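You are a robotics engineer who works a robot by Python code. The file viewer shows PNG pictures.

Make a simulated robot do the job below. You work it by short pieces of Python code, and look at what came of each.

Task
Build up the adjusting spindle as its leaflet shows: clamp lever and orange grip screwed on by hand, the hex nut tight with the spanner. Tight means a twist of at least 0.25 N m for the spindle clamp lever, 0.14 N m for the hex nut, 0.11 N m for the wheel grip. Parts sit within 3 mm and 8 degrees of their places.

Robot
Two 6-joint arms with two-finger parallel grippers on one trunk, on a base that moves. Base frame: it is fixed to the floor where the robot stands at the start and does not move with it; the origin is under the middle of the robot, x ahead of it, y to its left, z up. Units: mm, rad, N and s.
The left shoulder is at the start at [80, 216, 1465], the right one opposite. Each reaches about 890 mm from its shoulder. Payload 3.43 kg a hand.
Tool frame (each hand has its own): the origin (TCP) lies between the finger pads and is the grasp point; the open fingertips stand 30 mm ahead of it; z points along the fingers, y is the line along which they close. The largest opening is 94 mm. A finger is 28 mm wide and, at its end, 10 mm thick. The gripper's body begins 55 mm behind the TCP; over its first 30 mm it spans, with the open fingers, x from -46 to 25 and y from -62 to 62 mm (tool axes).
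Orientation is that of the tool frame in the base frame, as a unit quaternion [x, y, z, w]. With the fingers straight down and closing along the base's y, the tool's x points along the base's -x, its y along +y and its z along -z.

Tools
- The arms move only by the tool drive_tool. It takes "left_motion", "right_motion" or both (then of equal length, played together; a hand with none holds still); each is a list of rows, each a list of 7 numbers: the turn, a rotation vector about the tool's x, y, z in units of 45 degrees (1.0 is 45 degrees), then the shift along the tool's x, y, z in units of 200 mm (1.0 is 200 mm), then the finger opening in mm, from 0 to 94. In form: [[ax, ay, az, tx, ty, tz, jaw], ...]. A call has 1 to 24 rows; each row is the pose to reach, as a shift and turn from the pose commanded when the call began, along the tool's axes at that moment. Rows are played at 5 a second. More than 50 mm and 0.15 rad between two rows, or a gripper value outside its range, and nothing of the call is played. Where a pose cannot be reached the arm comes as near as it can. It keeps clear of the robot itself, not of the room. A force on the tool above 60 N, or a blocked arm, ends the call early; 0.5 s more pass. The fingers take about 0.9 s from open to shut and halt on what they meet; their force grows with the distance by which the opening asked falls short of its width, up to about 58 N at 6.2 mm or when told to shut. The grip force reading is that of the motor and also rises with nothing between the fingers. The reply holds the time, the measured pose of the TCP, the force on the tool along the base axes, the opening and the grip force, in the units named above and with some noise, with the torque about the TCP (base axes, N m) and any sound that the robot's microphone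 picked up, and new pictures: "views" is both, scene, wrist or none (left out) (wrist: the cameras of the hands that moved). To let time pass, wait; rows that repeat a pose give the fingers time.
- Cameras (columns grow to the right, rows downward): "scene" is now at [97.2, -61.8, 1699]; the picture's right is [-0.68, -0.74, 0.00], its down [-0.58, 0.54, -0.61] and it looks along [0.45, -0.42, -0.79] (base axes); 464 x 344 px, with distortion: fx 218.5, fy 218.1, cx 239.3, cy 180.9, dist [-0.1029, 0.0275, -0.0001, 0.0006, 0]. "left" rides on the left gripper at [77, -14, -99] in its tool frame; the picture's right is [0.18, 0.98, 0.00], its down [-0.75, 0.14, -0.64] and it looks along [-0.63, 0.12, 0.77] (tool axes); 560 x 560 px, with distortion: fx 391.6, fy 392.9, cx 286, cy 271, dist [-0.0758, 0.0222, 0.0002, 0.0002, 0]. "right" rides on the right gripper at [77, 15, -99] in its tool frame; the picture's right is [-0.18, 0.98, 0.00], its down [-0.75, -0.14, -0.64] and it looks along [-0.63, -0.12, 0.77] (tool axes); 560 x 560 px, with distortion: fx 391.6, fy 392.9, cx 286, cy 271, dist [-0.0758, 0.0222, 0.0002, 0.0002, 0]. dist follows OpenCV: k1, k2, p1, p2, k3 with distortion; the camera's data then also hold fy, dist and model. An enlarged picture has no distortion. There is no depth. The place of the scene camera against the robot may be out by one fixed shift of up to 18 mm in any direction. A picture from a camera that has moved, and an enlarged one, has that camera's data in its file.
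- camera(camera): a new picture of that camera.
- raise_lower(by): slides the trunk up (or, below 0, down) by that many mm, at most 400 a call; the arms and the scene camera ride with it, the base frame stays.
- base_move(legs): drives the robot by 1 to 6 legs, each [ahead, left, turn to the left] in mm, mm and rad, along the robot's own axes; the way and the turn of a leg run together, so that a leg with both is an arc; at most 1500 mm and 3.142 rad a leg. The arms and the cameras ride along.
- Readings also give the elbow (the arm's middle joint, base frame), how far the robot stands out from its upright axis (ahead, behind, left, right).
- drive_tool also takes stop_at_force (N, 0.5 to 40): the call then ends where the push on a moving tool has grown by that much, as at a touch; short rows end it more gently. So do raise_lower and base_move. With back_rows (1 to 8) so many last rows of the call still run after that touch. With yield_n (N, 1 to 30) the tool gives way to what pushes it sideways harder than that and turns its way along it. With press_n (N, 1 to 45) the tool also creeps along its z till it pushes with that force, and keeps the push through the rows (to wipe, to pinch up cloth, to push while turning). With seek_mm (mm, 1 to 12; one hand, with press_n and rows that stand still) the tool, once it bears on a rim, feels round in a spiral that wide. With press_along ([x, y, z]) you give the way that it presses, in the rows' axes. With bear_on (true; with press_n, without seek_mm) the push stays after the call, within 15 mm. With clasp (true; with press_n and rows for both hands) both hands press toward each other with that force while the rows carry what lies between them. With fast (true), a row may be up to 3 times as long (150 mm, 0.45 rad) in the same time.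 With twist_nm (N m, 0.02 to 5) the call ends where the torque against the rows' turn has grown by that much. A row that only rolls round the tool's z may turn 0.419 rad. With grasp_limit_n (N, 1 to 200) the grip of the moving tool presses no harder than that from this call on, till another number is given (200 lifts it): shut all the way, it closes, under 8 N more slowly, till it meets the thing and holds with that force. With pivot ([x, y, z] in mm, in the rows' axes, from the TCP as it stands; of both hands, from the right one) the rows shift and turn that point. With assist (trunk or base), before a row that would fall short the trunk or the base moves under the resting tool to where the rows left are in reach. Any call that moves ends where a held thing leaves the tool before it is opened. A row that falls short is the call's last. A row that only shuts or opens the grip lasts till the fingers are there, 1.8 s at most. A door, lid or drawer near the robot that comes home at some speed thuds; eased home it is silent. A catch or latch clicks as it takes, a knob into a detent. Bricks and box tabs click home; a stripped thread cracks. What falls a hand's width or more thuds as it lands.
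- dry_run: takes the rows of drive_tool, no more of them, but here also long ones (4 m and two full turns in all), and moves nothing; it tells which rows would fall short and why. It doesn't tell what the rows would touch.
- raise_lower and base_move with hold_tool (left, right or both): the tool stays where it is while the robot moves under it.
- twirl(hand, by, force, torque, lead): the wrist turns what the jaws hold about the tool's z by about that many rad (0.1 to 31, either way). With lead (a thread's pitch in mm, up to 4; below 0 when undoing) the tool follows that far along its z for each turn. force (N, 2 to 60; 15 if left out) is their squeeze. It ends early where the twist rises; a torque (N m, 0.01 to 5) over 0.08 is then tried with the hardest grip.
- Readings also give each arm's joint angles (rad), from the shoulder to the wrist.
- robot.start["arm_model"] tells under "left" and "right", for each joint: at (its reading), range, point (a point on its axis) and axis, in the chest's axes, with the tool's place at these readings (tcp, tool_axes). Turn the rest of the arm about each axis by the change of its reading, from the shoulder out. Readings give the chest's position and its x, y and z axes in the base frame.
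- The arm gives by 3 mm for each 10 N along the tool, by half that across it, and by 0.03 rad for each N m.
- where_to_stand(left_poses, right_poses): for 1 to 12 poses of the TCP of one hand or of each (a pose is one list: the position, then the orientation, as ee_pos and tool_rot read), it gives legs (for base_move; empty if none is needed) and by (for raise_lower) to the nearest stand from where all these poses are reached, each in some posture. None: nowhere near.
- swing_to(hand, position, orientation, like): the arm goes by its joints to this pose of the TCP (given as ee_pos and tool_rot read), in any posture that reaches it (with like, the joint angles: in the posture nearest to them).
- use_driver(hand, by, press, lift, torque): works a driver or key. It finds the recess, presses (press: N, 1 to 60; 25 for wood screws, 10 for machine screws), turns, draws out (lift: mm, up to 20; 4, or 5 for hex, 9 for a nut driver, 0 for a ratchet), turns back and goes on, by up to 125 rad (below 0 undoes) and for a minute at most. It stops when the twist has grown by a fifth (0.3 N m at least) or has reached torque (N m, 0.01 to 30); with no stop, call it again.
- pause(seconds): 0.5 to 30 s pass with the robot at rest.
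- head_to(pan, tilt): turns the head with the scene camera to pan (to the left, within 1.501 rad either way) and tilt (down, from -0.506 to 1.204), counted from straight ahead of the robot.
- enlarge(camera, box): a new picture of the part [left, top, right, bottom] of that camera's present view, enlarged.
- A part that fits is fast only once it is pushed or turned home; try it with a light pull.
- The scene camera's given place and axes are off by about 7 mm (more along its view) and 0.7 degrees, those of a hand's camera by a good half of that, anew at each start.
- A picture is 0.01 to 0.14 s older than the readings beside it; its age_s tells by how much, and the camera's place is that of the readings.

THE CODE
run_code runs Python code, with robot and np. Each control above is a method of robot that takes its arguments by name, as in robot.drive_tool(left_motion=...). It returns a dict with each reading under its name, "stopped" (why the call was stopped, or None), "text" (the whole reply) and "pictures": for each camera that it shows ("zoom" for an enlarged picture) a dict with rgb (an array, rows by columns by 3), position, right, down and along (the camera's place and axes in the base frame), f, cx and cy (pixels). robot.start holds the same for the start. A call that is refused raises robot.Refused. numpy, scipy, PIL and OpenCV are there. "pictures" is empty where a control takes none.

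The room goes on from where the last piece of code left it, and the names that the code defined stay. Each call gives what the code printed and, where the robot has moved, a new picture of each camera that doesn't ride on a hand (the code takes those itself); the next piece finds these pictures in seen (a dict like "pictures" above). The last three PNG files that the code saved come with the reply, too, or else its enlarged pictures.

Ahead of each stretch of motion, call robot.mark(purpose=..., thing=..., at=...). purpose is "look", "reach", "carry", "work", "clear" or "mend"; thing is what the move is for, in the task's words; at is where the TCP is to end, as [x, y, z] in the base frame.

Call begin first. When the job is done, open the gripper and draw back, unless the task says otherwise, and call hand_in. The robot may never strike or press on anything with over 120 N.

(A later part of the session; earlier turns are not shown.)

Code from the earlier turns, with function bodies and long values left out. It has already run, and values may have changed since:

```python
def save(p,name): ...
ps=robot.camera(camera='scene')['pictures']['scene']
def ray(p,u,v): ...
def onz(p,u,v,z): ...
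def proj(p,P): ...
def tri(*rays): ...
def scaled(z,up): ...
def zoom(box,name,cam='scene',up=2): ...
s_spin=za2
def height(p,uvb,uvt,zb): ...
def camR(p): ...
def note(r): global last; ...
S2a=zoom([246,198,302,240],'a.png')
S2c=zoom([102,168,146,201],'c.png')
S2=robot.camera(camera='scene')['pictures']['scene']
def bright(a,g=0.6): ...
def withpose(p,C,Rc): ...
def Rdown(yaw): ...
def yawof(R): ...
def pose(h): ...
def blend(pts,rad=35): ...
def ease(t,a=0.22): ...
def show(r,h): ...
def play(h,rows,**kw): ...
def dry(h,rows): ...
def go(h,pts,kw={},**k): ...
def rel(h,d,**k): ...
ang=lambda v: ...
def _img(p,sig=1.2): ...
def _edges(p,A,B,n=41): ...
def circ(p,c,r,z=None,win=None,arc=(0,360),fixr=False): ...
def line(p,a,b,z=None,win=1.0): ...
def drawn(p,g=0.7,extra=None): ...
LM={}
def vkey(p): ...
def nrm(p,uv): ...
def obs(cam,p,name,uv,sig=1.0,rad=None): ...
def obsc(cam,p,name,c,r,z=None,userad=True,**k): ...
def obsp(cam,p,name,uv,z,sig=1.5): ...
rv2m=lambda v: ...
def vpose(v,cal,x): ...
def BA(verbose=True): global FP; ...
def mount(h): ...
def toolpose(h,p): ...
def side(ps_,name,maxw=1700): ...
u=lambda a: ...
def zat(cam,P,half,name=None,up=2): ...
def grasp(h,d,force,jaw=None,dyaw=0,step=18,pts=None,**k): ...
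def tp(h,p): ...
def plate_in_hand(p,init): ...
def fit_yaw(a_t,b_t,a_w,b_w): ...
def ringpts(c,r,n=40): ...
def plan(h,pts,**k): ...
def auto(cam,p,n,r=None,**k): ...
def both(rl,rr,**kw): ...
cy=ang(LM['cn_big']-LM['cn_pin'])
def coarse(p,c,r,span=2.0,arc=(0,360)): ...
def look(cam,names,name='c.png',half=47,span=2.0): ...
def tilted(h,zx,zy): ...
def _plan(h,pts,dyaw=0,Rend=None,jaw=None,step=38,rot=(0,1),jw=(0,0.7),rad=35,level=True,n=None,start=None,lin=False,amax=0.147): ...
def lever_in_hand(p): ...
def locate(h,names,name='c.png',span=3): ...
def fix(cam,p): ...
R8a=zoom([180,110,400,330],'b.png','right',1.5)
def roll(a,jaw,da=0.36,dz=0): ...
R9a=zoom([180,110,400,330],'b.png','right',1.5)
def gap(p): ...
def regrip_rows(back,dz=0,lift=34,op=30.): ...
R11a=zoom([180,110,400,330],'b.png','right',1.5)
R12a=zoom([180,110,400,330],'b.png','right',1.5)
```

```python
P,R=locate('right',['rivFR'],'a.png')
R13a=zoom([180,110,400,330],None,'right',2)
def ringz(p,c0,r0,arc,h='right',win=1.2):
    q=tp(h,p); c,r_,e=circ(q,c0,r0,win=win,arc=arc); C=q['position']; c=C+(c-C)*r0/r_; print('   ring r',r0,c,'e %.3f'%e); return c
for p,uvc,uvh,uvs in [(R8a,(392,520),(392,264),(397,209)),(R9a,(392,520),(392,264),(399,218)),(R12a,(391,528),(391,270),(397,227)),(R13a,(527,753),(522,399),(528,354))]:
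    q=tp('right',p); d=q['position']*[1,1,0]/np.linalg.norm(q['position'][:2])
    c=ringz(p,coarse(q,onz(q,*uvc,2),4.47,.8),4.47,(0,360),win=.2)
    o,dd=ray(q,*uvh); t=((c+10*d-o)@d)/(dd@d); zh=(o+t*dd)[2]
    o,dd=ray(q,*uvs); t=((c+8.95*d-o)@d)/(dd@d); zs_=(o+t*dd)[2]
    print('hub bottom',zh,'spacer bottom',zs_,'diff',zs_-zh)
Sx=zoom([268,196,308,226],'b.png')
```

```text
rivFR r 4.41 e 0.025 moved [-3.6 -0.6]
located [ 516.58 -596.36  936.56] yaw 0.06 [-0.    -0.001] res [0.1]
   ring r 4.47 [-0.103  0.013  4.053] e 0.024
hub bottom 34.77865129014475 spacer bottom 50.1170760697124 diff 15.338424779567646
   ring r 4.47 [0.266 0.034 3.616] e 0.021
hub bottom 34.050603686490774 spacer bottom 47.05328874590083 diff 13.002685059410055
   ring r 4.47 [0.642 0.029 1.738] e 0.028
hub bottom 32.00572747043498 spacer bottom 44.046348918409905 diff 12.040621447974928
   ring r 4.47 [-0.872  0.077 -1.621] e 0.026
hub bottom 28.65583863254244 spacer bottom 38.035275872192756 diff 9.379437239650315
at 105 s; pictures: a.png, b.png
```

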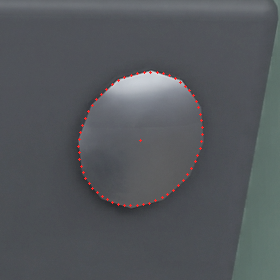

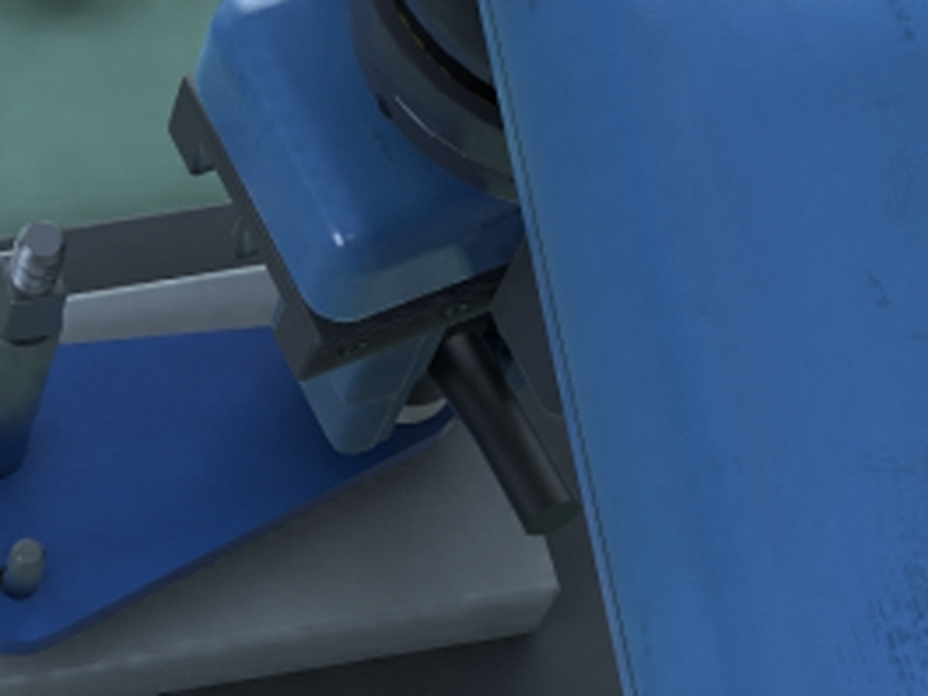

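```python
rows=regrip_rows(np.pi,dz=-5.5,lift=38)
for row in rows[2:]: row[4]+=-0.4/200
r=play('right',rows,grasp_limit_n=35)
r=play('right',roll(np.pi,0,da=.131),press_n=3,twist_nm=0.18)
p=zoom([150,0,450,300],'b.png','right',1.5)
```

```text
t 110.2 stop: None | P [ 514.4 -595.2  941.3] [ 514.1 -595.8  940.9] yaw 179.78 zax [0.003 0.001] F [0.4, 3.2, 1.0] M [-0.01, -0.03, -0.02] w 19.1 g 30.6 q [-0.154, 0.024, 0.0, 1.662, 0.003, -1.682, -0.262] chest [176.8, -270.5, 1508.3]
   right joints allow a turn about the tool's z of : [3.142, -2.618]
t 112.2 stop: stopped in row 6 (right hand): the torque grew by the amount asked; the commanded pose is now the measured one | P [ 516.1 -595.7  940.3] [ 515.  -595.5  940.4] yaw 140.52 zax [0.005 0.001] F [1.4, 3.2, 0.9] M [-0.01, 0.04, -0.1] w 19.1 g 31.1 q [-0.159, 0.023, 0.0, 1.662, 0.002, -1.681, 0.426] chest [177.1, -270.8, 1508.2]
   right joints allow a turn about the tool's z of : [2.443, -3.316]
   stopped in row 6 (right hand) : the torque grew by the amount asked; the commanded pose is now the measured one
at 112 s; pictures: scene, b.png
```

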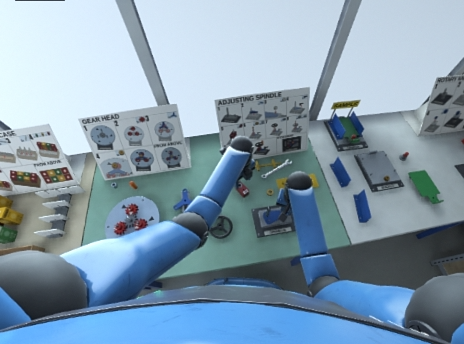

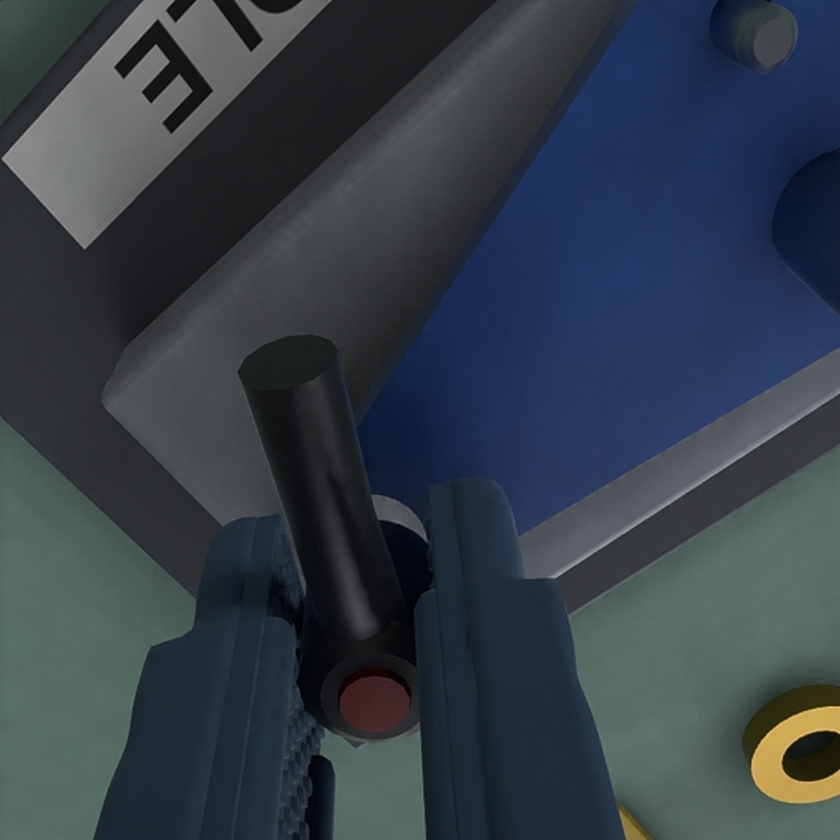

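```python
rows=[[0,0,0,0,0,0,0.]]+roll(0.16,0,da=.02); rows+=[rows[-1]]*2
r=play('right',rows,grasp_limit_n=58,twist_nm=0.52); print(r['text'])
p=zoom([150,0,450,300],'b.png','right',1.5)
```

```text
t 114.4 stop: None | P [ 516.2 -595.5  940.3] [ 515.8 -595.5  940.4] yaw 132.33 zax [0.006 0.001] F [0.3, 3.1, 1.1] M [0.04, -0.02, 0.21] w 18.9 g 58.1 q [-0.159, 0.024, 0.0, 1.662, 0.002, -1.679, 0.571] chest [176.9, -270.6, 1508.2]
   left_mean force : [-0.09, -0.54, 0.21]
   right_mean force : [0.8, 2.93, 0.9]
   right joints allow a turn about the tool's z of : [2.269, -3.491]
time_s: 114.4
left_ee_pos: [692.1, -475.2, 965.6]
left_tool_rot: [0.987, 0.158, 0.002, 0.0]
left_contact_force: [-0.1, -0.4, -0.3]
left_mean force: [-0.09, -0.54, 0.21]
left_moment: [0.01, 0.02, -0.04]
left_width: 54.0
left_grip_force: 0.0
left_joint angles: [-0.386, 0.454, 0.0, 1.147, -0.002, -1.599, -2.018]
left_elbow: [472.0, -246.0, 1196.6]
right_ee_pos: [516.2, -595.5, 940.3]
right_tool_rot: [0.404, 0.915, 0.002, 0.002]
right_contact_force: [0.3, 3.1, 1.1]
right_mean force: [0.8, 2.93, 0.9]
right_moment: [0.04, -0.02, 0.21]
right_width: 18.9
right_grip_force: 58.1
right_joint angles: [-0.159, 0.024, 0.0, 1.662, 0.002, -1.679, 0.571]
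right_elbow: [206.0, -512.0, 1147.4]
right joints allow a turn about the tool's z of: [2.269, -3.491]
trunk travel left (down, up): [-839.0, 1.0]
robot x, y, heading: [174.1, -269.3, -0.422]
stands out: [624.0, 407.0, 365.0, 353.0]
chest position: [176.9, -270.6, 1508.2]
chest axes: [[0.9125, -0.4091, -0.0001], [0.4091, 0.9125, -0.0004], [0.0002, 0.0003, 1.0]]
head pan, tilt: [0.051, 1.052]
at 114 s; pictures: scene, b.png
```

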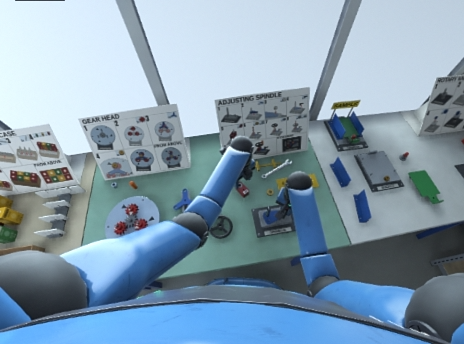

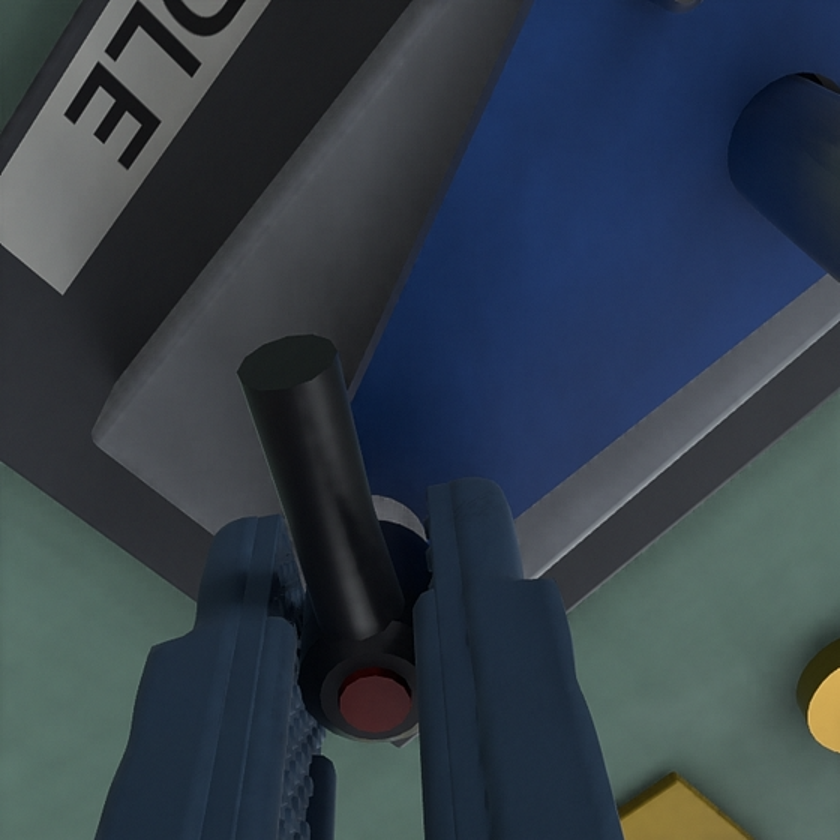

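```python
rows=roll(0.3,0,da=.03); rows+=[rows[-1]]
r=play('right',rows,twist_nm=0.26)
p=zoom([150,0,450,300],'b.png','right',1.5)
```

```text
t 117.5 stop: None | P [ 516.6 -595.4  940.2] [ 515.9 -595.5  940. ] yaw 115.10 zax [ 0.003 -0.002] F [0.7, 2.5, 0.0] M [0.15, -0.11, 0.22] w 18.5 g 58.0 q [-0.159, 0.026, 0.0, 1.658, 0.0, -1.681, 0.871] chest [176.9, -270.6, 1508.2]
   right joints allow a turn about the tool's z of : [2.094, -3.84]
at 118 s; pictures: scene, b.png
```

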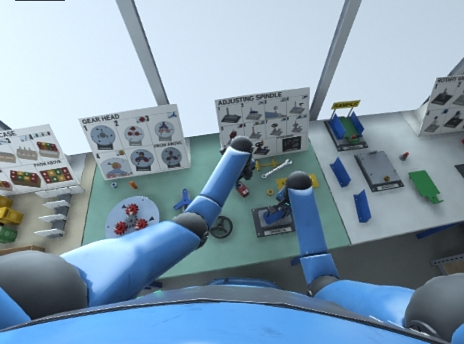

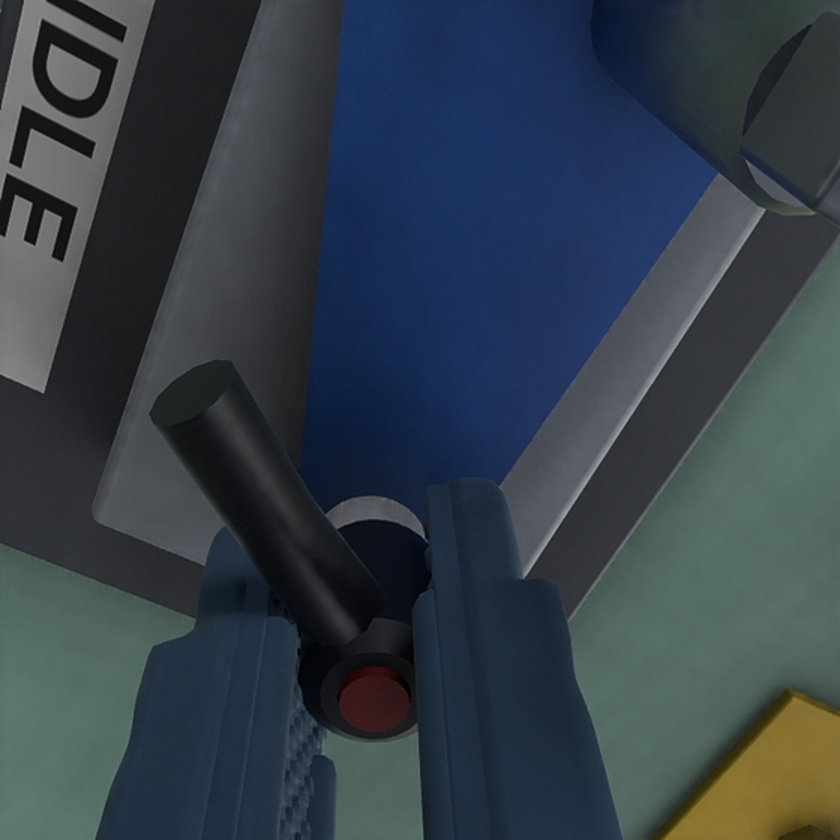

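```python
q=tp('right',p)
for uv,yw_ in [((288,362),132.33),((192,394),115.10)]:
    e=onz(q,*uv,-1); print(e,'handle dir',yw_-ang(e))
rows=roll(0.12,0,da=.012); rows+=[rows[-1]]
r=play('right',rows,twist_nm=0.25)
p=zoom([150,0,450,300],'b.png','right',1.5)
```

```text
[43.987  0.544 -1.   ] handle dir 131.62080248635104
[42.755 -9.539 -1.   ] handle dir 127.67750454910674
t 121.8 stop: None | P [ 514.9 -594.5  940.7] [ 515.4 -594.6  941.2] yaw 108.29 zax [0.003 0.   ] F [2.1, 2.0, 0.1] M [0.2, 0.3, 0.29] w 18.5 g 58.3 q [-0.157, 0.026, 0.0, 1.658, 0.002, -1.681, 0.99] chest [177.0, -270.6, 1508.3]
   right joints allow a turn about the tool's z of : [1.92, -4.014]
at 122 s; pictures: scene, b.png
```

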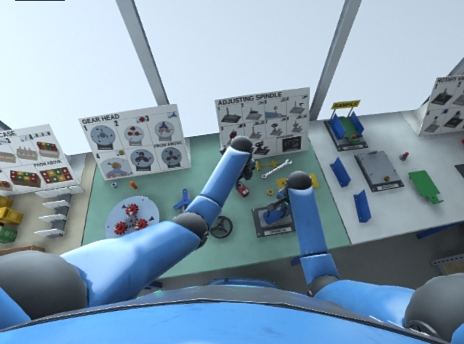

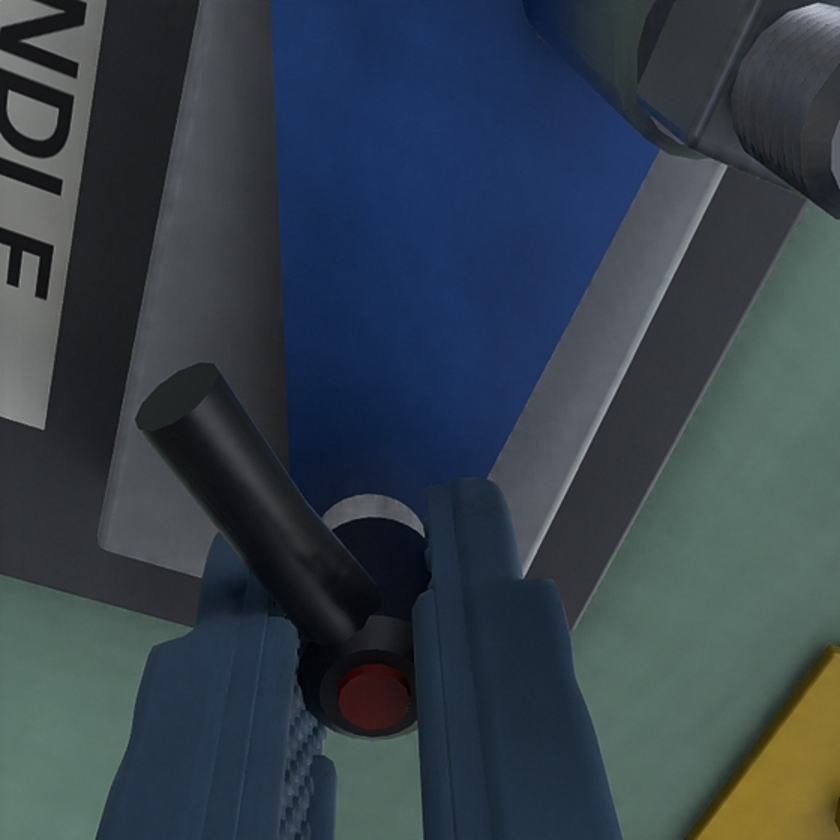

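```python
e=onz(tp('right',p),177,398,-1); print('handle dir',108.29-ang(e))
rows=roll(0.16,0,da=.02)
r=play('right',rows,twist_nm=0.2)
p=zoom([150,0,450,300],'b.png','right',1.5)
```

```text
handle dir 122.90110004339196
t 123.2 stop: stopped in row 3 (right hand): the torque grew by the amount asked; the commanded pose is now the measured one | P [ 514.9 -594.6  940.7] [ 515.1 -595.4  940.7] yaw 105.57 zax [0.004 0.001] F [-1.5, 2.5, 0.9] M [-0.13, -0.25, 0.04] w 18.5 g 57.8 q [-0.159, 0.028, 0.0, 1.656, 0.002, -1.682, 1.037] chest [175.6, -271.1, 1506.6]
   right joints allow a turn about the tool's z of : [1.92, -4.014]
   stopped in row 3 (right hand) : the torque grew by the amount asked; the commanded pose is now the measured one
at 123 s; pictures: scene, b.png
```

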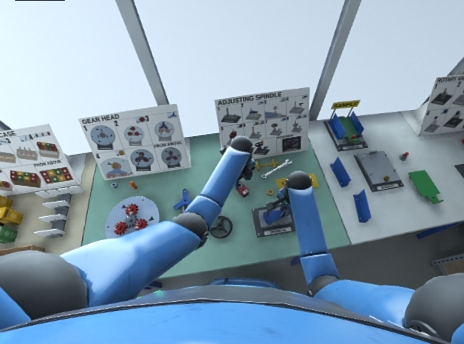

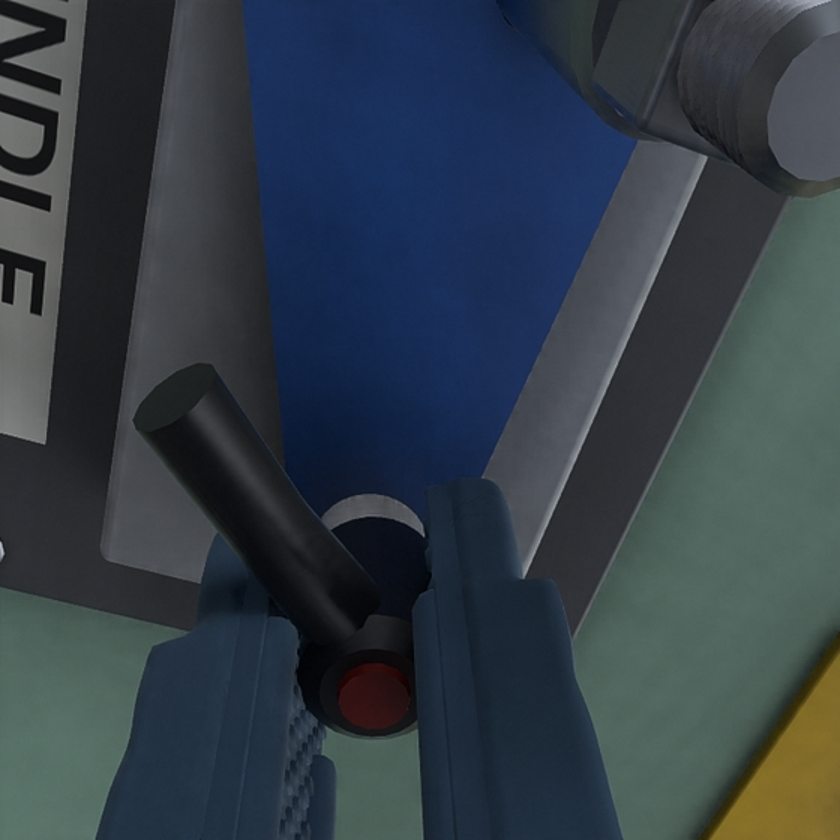

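```python
robot.mark(purpose='clear',thing='clamp lever',at=[590.,-745.,985.])
play('right',[[0,0,0,0,0,0,34.]])
P0,R0=pose('right')
r=go('right',[P0+[0,0,58],[570,-705,1000],[590,-745,985]],dyaw=150-yawof(R0),jaw=44,rot=(.3,1),rad=22,step=34)
robot.mark(purpose='reach',thing='red counter',at=[698.,-472.,902.5])
P,R=locate('left',['cn_big','cn_pin','cl1','cl3'],None,span=2)
G=LM['cn_big']-6*u(cy); d=G-P; d[2]=902.5-P[2]; print(d,cy-yawof(R))
r=grasp('left',d,35,jaw=46,dyaw=cy-yawof(R),pts=[pose('left')[0]+[d[0],d[1],-30],pose('left')[0]+d],step=20)
L9a=zoom([170,120,390,340],'a.png','left')
Sx=zoom([252,196,302,234],'b.png')
```

```text
t 124.2 stop: None | P [ 515.3 -595.7  941. ] [ 515.2 -595.6  941.1] yaw 105.61 zax [0.004 0.   ] F [0.1, -0.1, 0.0] M [0.02, -0.01, 0.02] w 33.7 g 0.1 q [-0.157, 0.026, 0.0, 1.66, 0.002, -1.682, 1.033] chest [175.9, -271.3, 1506.6]
   left_mean force : [-0.15, 0.0, -0.17]
   right_mean force : [0.94, 0.62, 0.08]
   right joints allow a turn about the tool's z of : [1.92, -4.014]
10 rows: every row is in reach
t 126.5 stop: None | P [ 589.9 -744.4  984.3] [ 590.2 -744.7  985.3] yaw 149.95 zax [0.007 0.003] F [0.4, -0.4, 0.1] M [0.04, 0.03, -0.01] w 44.7 g 0.1 q [0.099, 0.393, 0.0, 1.304, 0.005, -1.691, 0.005] chest [175.7, -271.2, 1506.7]
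   right joints allow a turn about the tool's z of : [2.967, -2.967]
   cn_big r 7.42 e 0.014 moved [-17.7  13.5]
   cn_pin r 3.63 e 0.010 moved [-16.   11.6]
   cl1 moved [-14.8  10.2]
   cl3 moved [-15.9  10.7]
located [ 691.87 -475.62  966.11] yaw 18.06 [0.003 0.001] res [0.2 0.2 0.1 0.1]
[  6.758   3.37  -63.611] 0.3714892764021869
6 rows: every row is in reach
t 128.7 stop: None | P [ 698.4 -472.3  902. ] [ 698.2 -471.8  903. ] yaw 18.60 zax [0.    0.003] F [-1.0, -0.5, 0.7] M [-0.01, 0.03, -0.01] w 32.3 g 33.4 q [-0.37, 0.513, 0.0, 0.848, -0.002, -1.363, -2.023] chest [175.7, -271.2, 1506.7]
   left joints allow a turn about the tool's z of : [0.873, -4.887]
at 129 s; pictures: scene, a.png, b.png
```

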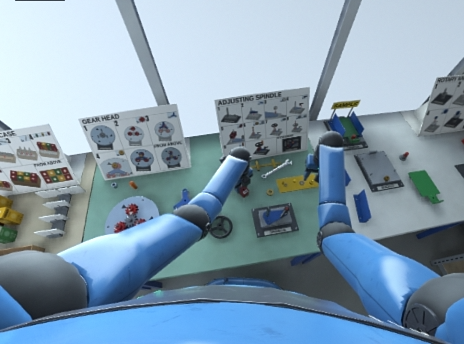

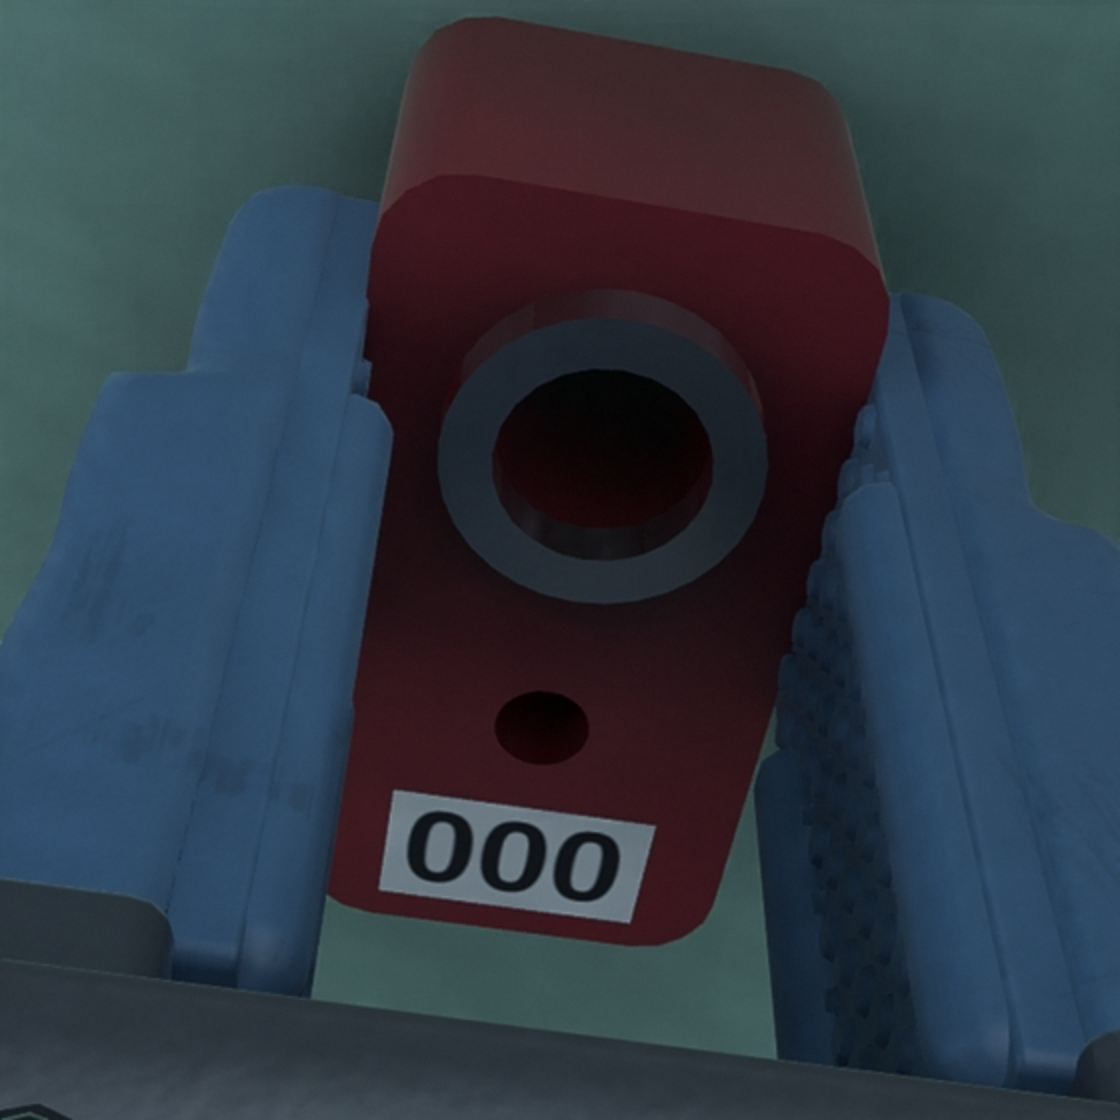

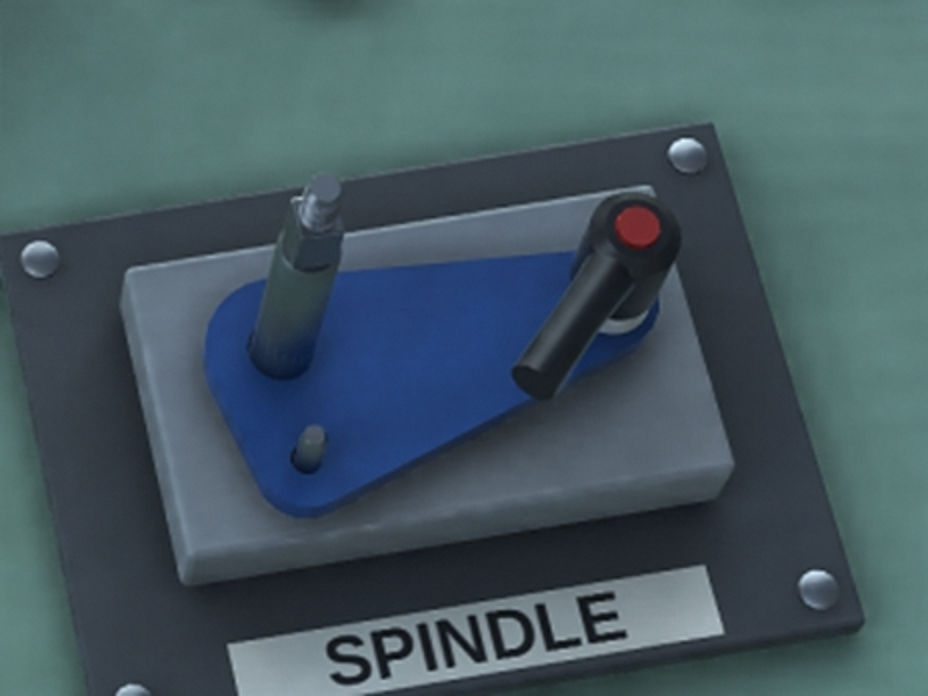

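```python
def counter_in_hand(p):
    q=tp('left',p); a=circ(q,(603,467),7.3,11.3,win=.6); b=circ(q,(542,728),3.55,15.3,win=.5); print(a,b,np.linalg.norm((a[0]-b[0])[:2]),np.linalg.norm((LM['cn_big']-LM['cn_pin'])[:2])); return a[0],b[0]
HC=counter_in_hand(L9a)
yw=fit_yaw(HC[1],HC[0],LM['pin'],LM['tip']); T=LM['tip']-Rdown(yw)@HC[0]; T[2]=1039; print(yw,T)
robot.mark(purpose='carry',thing='red counter',at=[float(T[0]),float(T[1]),941.])
P0,R0=pose('left')
r=go('left',[P0+[0,0,70],T+[100,32,12],T+[0,0,12],T],dyaw=yw-yawof(R0),rot=(.1,.9),rad=45,step=32)
L10=robot.camera(camera='left')['pictures']['left']; save(L10,'b.png'); L10a=zoom([170,120,390,340],None,'left'); HC=counter_in_hand(L10a)
P,R=locate('left',['rivFR','rivFL','rivNR'],'a.png')
print([LM[n]-(P+R@np.r_[h_[:2],43.3]) for n,h_ in zip(('tip','pin'),HC)])
```

```text
(array([ 6.568, -0.274, 11.3  ]), np.float64(7.3628432620244695), 0.015426857833999108) (array([-19.413,  -0.014,  15.3  ]), np.float64(3.5884670903835088), 0.01282972732663179) 25.982803000557464 26.07957583389752
-12.065079985243598 [ 524.321 -521.588 1039.   ]
12 rows: every row is in reach
t 131.5 stop: None | P [ 525.8 -522.  1037.2] [ 525.4 -522.  1038.1] yaw -12.02 zax [0.002 0.001] F [-0.8, -0.3, -0.7] M [-0.01, -0.01, 0.03] w 32.5 g 32.9 q [-0.726, 0.304, 0.0, 1.604, -0.002, -1.906, -2.203] chest [176.9, -270.8, 1508.1]
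   left joints allow a turn about the tool's z of : [0.698, -5.061]
(array([ 6.596, -0.27 , 11.3  ]), np.float64(7.368271828495702), 0.01644807110182267) (array([-19.392,  -0.022,  15.3  ]), np.float64(3.591808705549259), 0.013716040239644123) 25.989521821463267 26.07957583389752
   rivFR r 4.47 e 0.027 moved [1.4 0.8]
rivFL out of view
   rivNR r 4.47 e 0.029 moved [-1.7  3.7]
located [ 525.17 -522.06 1038.73] yaw -12.10 [ 0.003 -0.   ] res [0.5 0.6]
[array([-0.988,  0.496, -7.115]), array([ -1.022,   0.473, -84.257])]
at 132 s; pictures: scene, b.png, a.png
```

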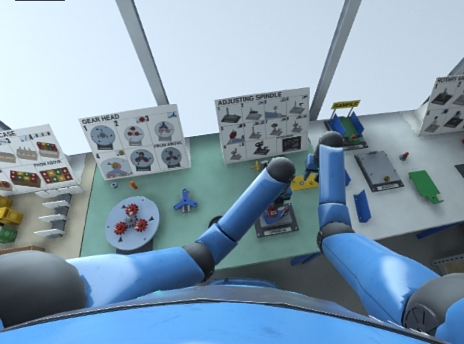

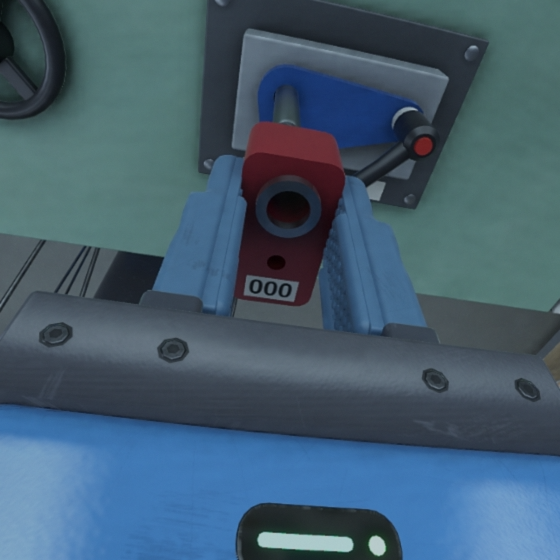

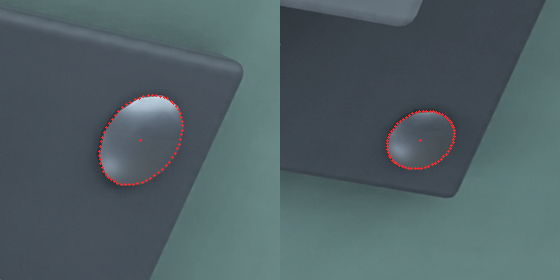

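```python
r=rel('left',[[-0.8,0.45,-6],[-0.8,0.45,-100.5]],step=6,kw=dict(stop_at_force=7))
L11=robot.camera(camera='left')['pictures']['left']; L11a=zoom([130,60,450,380],'a.png','left')
```

```text
22 rows: every row is in reach
t 137.0 stop: stopped in row 22 (left hand): the force on the tool changed by as much as was asked; the commanded pose now lies on the row's line, as far along as the tool got | P [ 524.3 -521.1  940. ] [ 523.9 -521.3  940.3] yaw -11.98 zax [0.002 0.002] F [0.8, -1.0, 1.5] M [0.04, 0.02, -0.05] w 32.5 g 33.3 q [-0.726, 0.281, 0.0, 1.332, -0.002, -1.613, -2.203] chest [176.4, -270.8, 1508.0]
   left joints allow a turn about the tool's z of : [0.698, -5.061]
   stopped in row 22 (left hand) : the force on the tool changed by as much as was asked; the commanded pose now lies on the row's line, as far along as the tool got
at 137 s; pictures: scene, a.png
```

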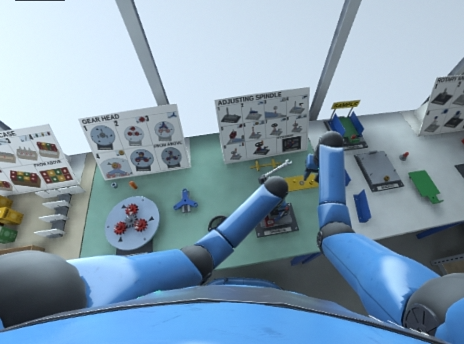

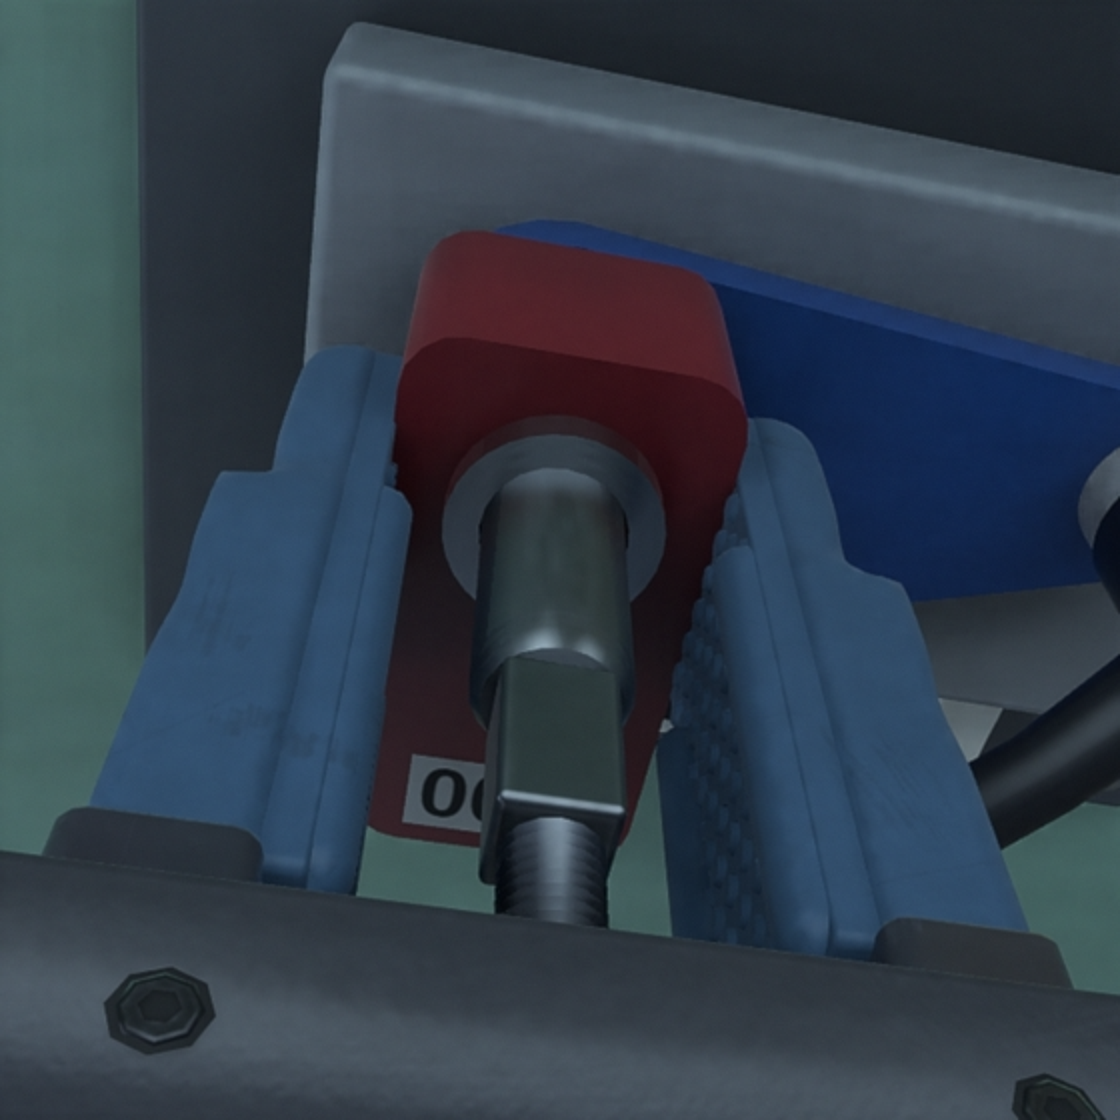

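```python
Sn=fix('scene',S2a); S2f=withpose(S2,Sn['position'],camR(Sn)); S1f=withpose(ps,fix('scene',s_spin)['position'],camR(fix('scene',s_spin)))
print('leaflet top',tri(ray(S1f,53,141.5),ray(S2f,79.5,117.5)),'bottom',onz(fix('scene',S2c),60,266,862))
GS=LM['sleeve'].copy(); print(GS); GS[2]=1090
robot.mark(purpose='clear',thing='red counter',at=[524.,-521.,1040.])
play('left',[[0,0,0,0,0,0,42.]])
robot.mark(purpose='reach',thing='grey sleeve',at=[float(GS[0]),float(GS[1]),894.])
P0,R0=pose('left')
rl=plan('left',[P0+[0,0,128],[740,-270,1080],GS],dyaw=150-yawof(R0),rot=(.14,1),lin=True,rad=45,n=24)
print(max(np.linalg.norm(np.diff(np.array(rl)[:,3:6]*200,axis=0),axis=1)),max(np.abs(np.diff(np.array(rl)[:,2])))*np.pi/4); print((np.array(rl)[:8,2:6]*[45,200,200,200]).round(0))
```

```text
leaflet top (array([1141.618,   85.404, 1119.176]), [0.48104351109136617, 0.48104351109109655]) bottom [982.553 121.258 862.   ]
[929.37   72.565 877.702]
t 137.8 stop: None | P [ 523.3 -519.4  939.5] [ 523.6 -520.2  939.9] yaw -11.98 zax [0.002 0.002] F [-0.2, 0.3, 0.0] M [0.0, 0.04, -0.01] w 41.5 g 0.0 q [-0.728, 0.279, 0.0, 1.333, -0.002, -1.613, -2.201] chest [176.4, -270.7, 1508.0]
   left_mean force : [0.61, -0.12, 0.61]
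   right_mean force : [0.26, 0.11, -0.17]
   left joints allow a turn about the tool's z of : [0.698, -5.061]
44.549769428941794 0.13697485805255802
[[   0.    0.    0.   -4.]
 [   0.    0.    0.  -17.]
 [   0.    0.    0.  -38.]
 [  -5.    0.    0.  -67.]
 [ -13.    2.   -3. -105.]
 [ -21.   18.  -33. -129.]
 [ -29.   40.  -72. -131.]
 [ -36.   61. -111. -133.]]
at 138 s; pictures: scene
```

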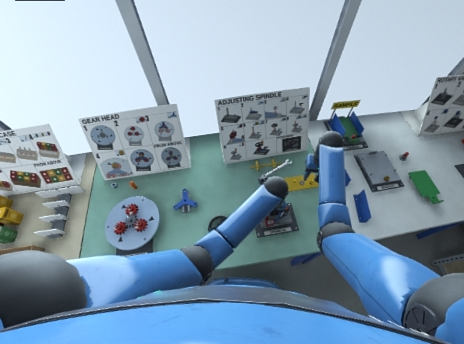

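```python
P1,R1_=pose('right')
rr=plan('right',[[595,-748,1086]],n=24)
r=both(rl,rr)
assert r['stopped'] is None and r['right_ee_pos'][2]>1080
r=note(robot.raise_lower(by=-150)); show(r,'left'); show(r,'right')
L12=robot.camera(camera='left')['pictures']['left']; save(L12,'b.png'); L12a=zoom([190,80,390,280],'a.png','left')
R14=robot.camera(camera='right')['pictures']['right']; save(R14,'c.png')
```

```text
24 left hand would fall short: row 7, 8, 9, 10, 11, 12, 13, 14, 15, 16, 17 (row 7: joint 5 at its end (1 is at the shoulder); short by 34.0 mm and 0.105 rad; another posture of the arm reaches the last pose; with assist the robot looks for a place from which the rows are in reach)
Traceback (most recent call last):
  File "code58", line 4, in <module>
    r=both(rl,rr)
  File "code30", line 7, in both
    t=robot.dry_run(left_motion=rl,right_motion=rr)['text']; print(n,t); assert t.startswith('every')
                                                                                ~~~~~~~~~~~~^^^^^^^^^
AssertionError
at 138 s; pictures: scene
```

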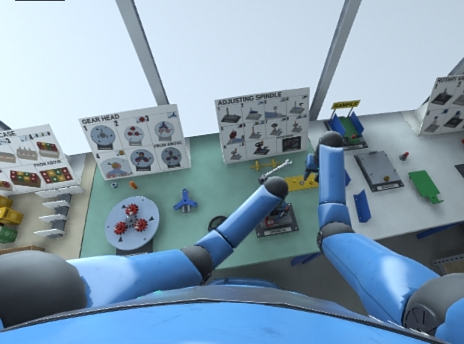

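```python
rl=plan('left',[P0+[0,0,108],[780,-270,1042],GS],dyaw=150-yawof(R0),rot=(.14,1),lin=True,rad=26,n=24); print((np.array(rl)[:8,2:6]*[45,200,200,200]).round(0))
assert all(abs(x[5]*200)>88 or np.hypot(x[3],x[4])*200<2 for x in rl)
r=both(rl,rr)
assert r['stopped'] is None and r['right_ee_pos'][2]>1080
r=note(robot.raise_lower(by=-150)); show(r,'left'); show(r,'right')
L12=robot.camera(camera='left')['pictures']['left']; L12a=zoom([190,80,390,280],'a.png','left')
R14=robot.camera(camera='right')['pictures']['right']; side([L12,R14],'c.png')
```

```text
[[   0.    0.    0.   -4.]
 [   0.    0.    0.  -17.]
 [   0.    0.    0.  -38.]
 [  -5.    0.    0.  -67.]
 [ -13.    5.   -7. -103.]
 [ -21.   29.  -43. -107.]
 [ -29.   53.  -80. -106.]
 [ -36.   78. -117. -106.]]
24 every row is in reach
t 143.0 stop: None | P [ 929.8   71.1 1090.5] [ 929.4   71.6 1091.5] yaw 149.84 zax [-0.002 -0.004] F [0.5, -0.4, -0.4] M [0.02, 0.0, -0.04] w 41.5 g 0.1 q [0.716, 0.862, 0.0, 0.813, 0.003, -1.677, -0.819] chest [176.6, -270.6, 1508.1]
   left joints allow a turn about the tool's z of : [2.094, -3.84]
   right joints allow a turn about the tool's z of : [2.967, -2.967]
t 143.0 stop: None | P [ 594.9 -747.2 1084.9] [ 594.9 -748.  1085.5] yaw 150.26 zax [0.008 0.002] F [0.7, -1.1, 0.7] M [-0.02, 0.04, -0.01] w 44.7 g 0.0 q [0.098, 0.454, 0.0, 1.527, 0.005, -1.976, 0.0] chest [176.6, -270.6, 1508.1]
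   left joints allow a turn about the tool's z of : [2.094, -3.84]
   right joints allow a turn about the tool's z of : [2.967, -2.967]
t 145.3 stop: None | P [929.8  70.8 940.2] [929.6  71.1 940.7] yaw 149.68 zax [-0.    -0.002] F [0.4, 0.6, -0.5] M [0.0, 0.0, 0.01] w 41.5 g 0.1 q [0.714, 0.86, 0.0, 0.817, 0.003, -1.677, -0.82] chest [176.8, -270.8, 1357.8]
t 145.3 stop: None | P [ 596.1 -747.1  937.6] [ 595.6 -747.8  937. ] yaw 150.29 zax [0.009 0.001] F [0.7, -0.7, 0.6] M [-0.01, -0.02, 0.02] w 44.7 g 0.0 q [0.099, 0.456, 0.0, 1.529, 0.005, -1.979, 0.0] chest [176.8, -270.8, 1357.8]
at 145 s; pictures: scene, a.png, c.png
```

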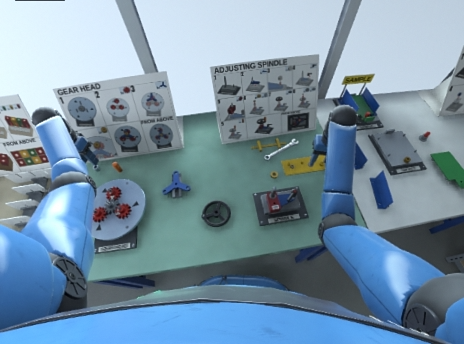

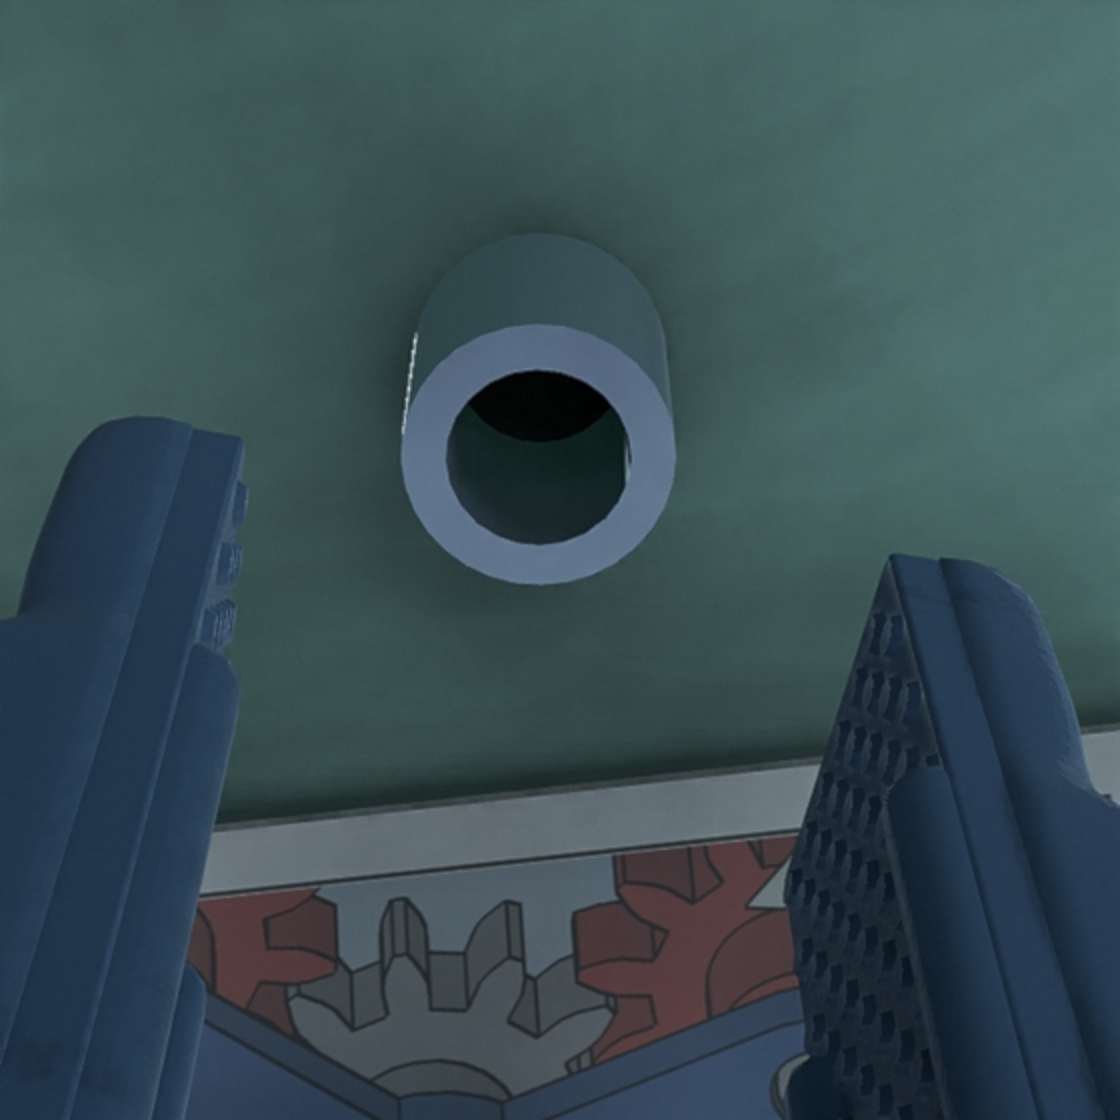

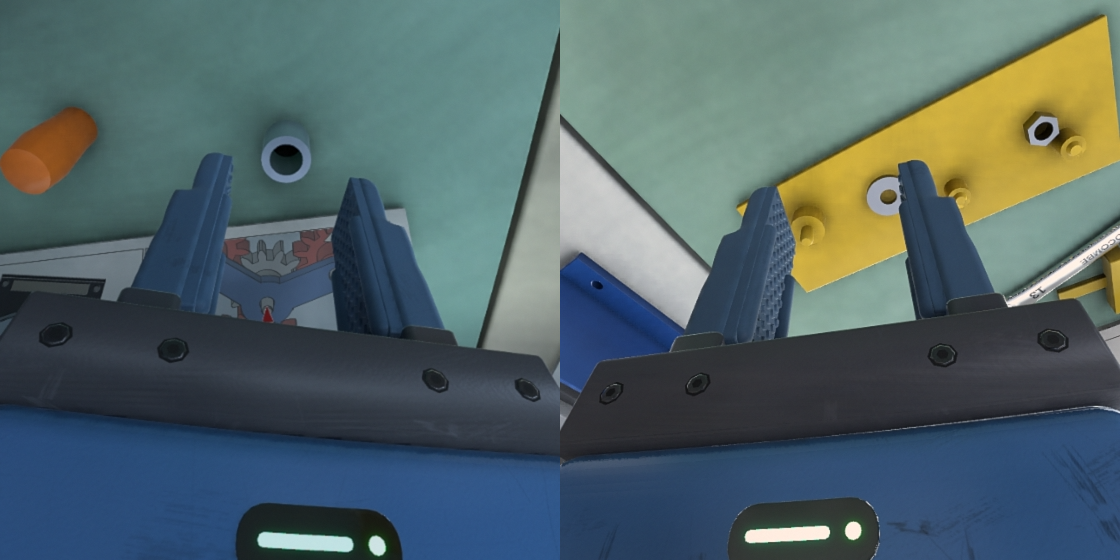

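```python
q=fix('left',L12a); c,r_,e=circ(q,(538,457),7.36,879,win=.5); print(c,r_,e); C=q['position']; cs=C+(c-C)*7.36/r_; print('top',cs); co=circ(q,cs,11,win=.6); print(co)
o,dd=ray(q,541,234); d=(C-cs)*[1,1,0]; d/=np.linalg.norm(d); print('bottom z',(o+dd*((cs+co[1]*d-o)@d)/(dd@d))[2])
P,R=toolpose('left',L12a); print(P,cs-P)
L12g=zoom([0,90,120,210],None,'left',1.5); R14n=zat('right',LM['nut']+[5,3,0],55,None,1.5); side([drawn(L12g),drawn(R14n)],'a.png')
zoom([206,76,272,126],'b.png'); zoom([256,84,322,134],'c.png')
S4w=zoom([194,198,238,231],None); S4s=zoom([250,182,310,227],None)
```

```text
[928.122  71.826 879.   ] 7.375961759056585 0.01963866919517887
top [927.972  71.883 879.354]
(array([927.944,  71.886, 879.354]), np.float64(11.04033156775696), 0.017436694705734723)
bottom z 859.5258792909634
[929.373  71.478 941.148] [ -1.402   0.404 -61.794]
at 145 s; pictures: a.png, b.png, c.png
```

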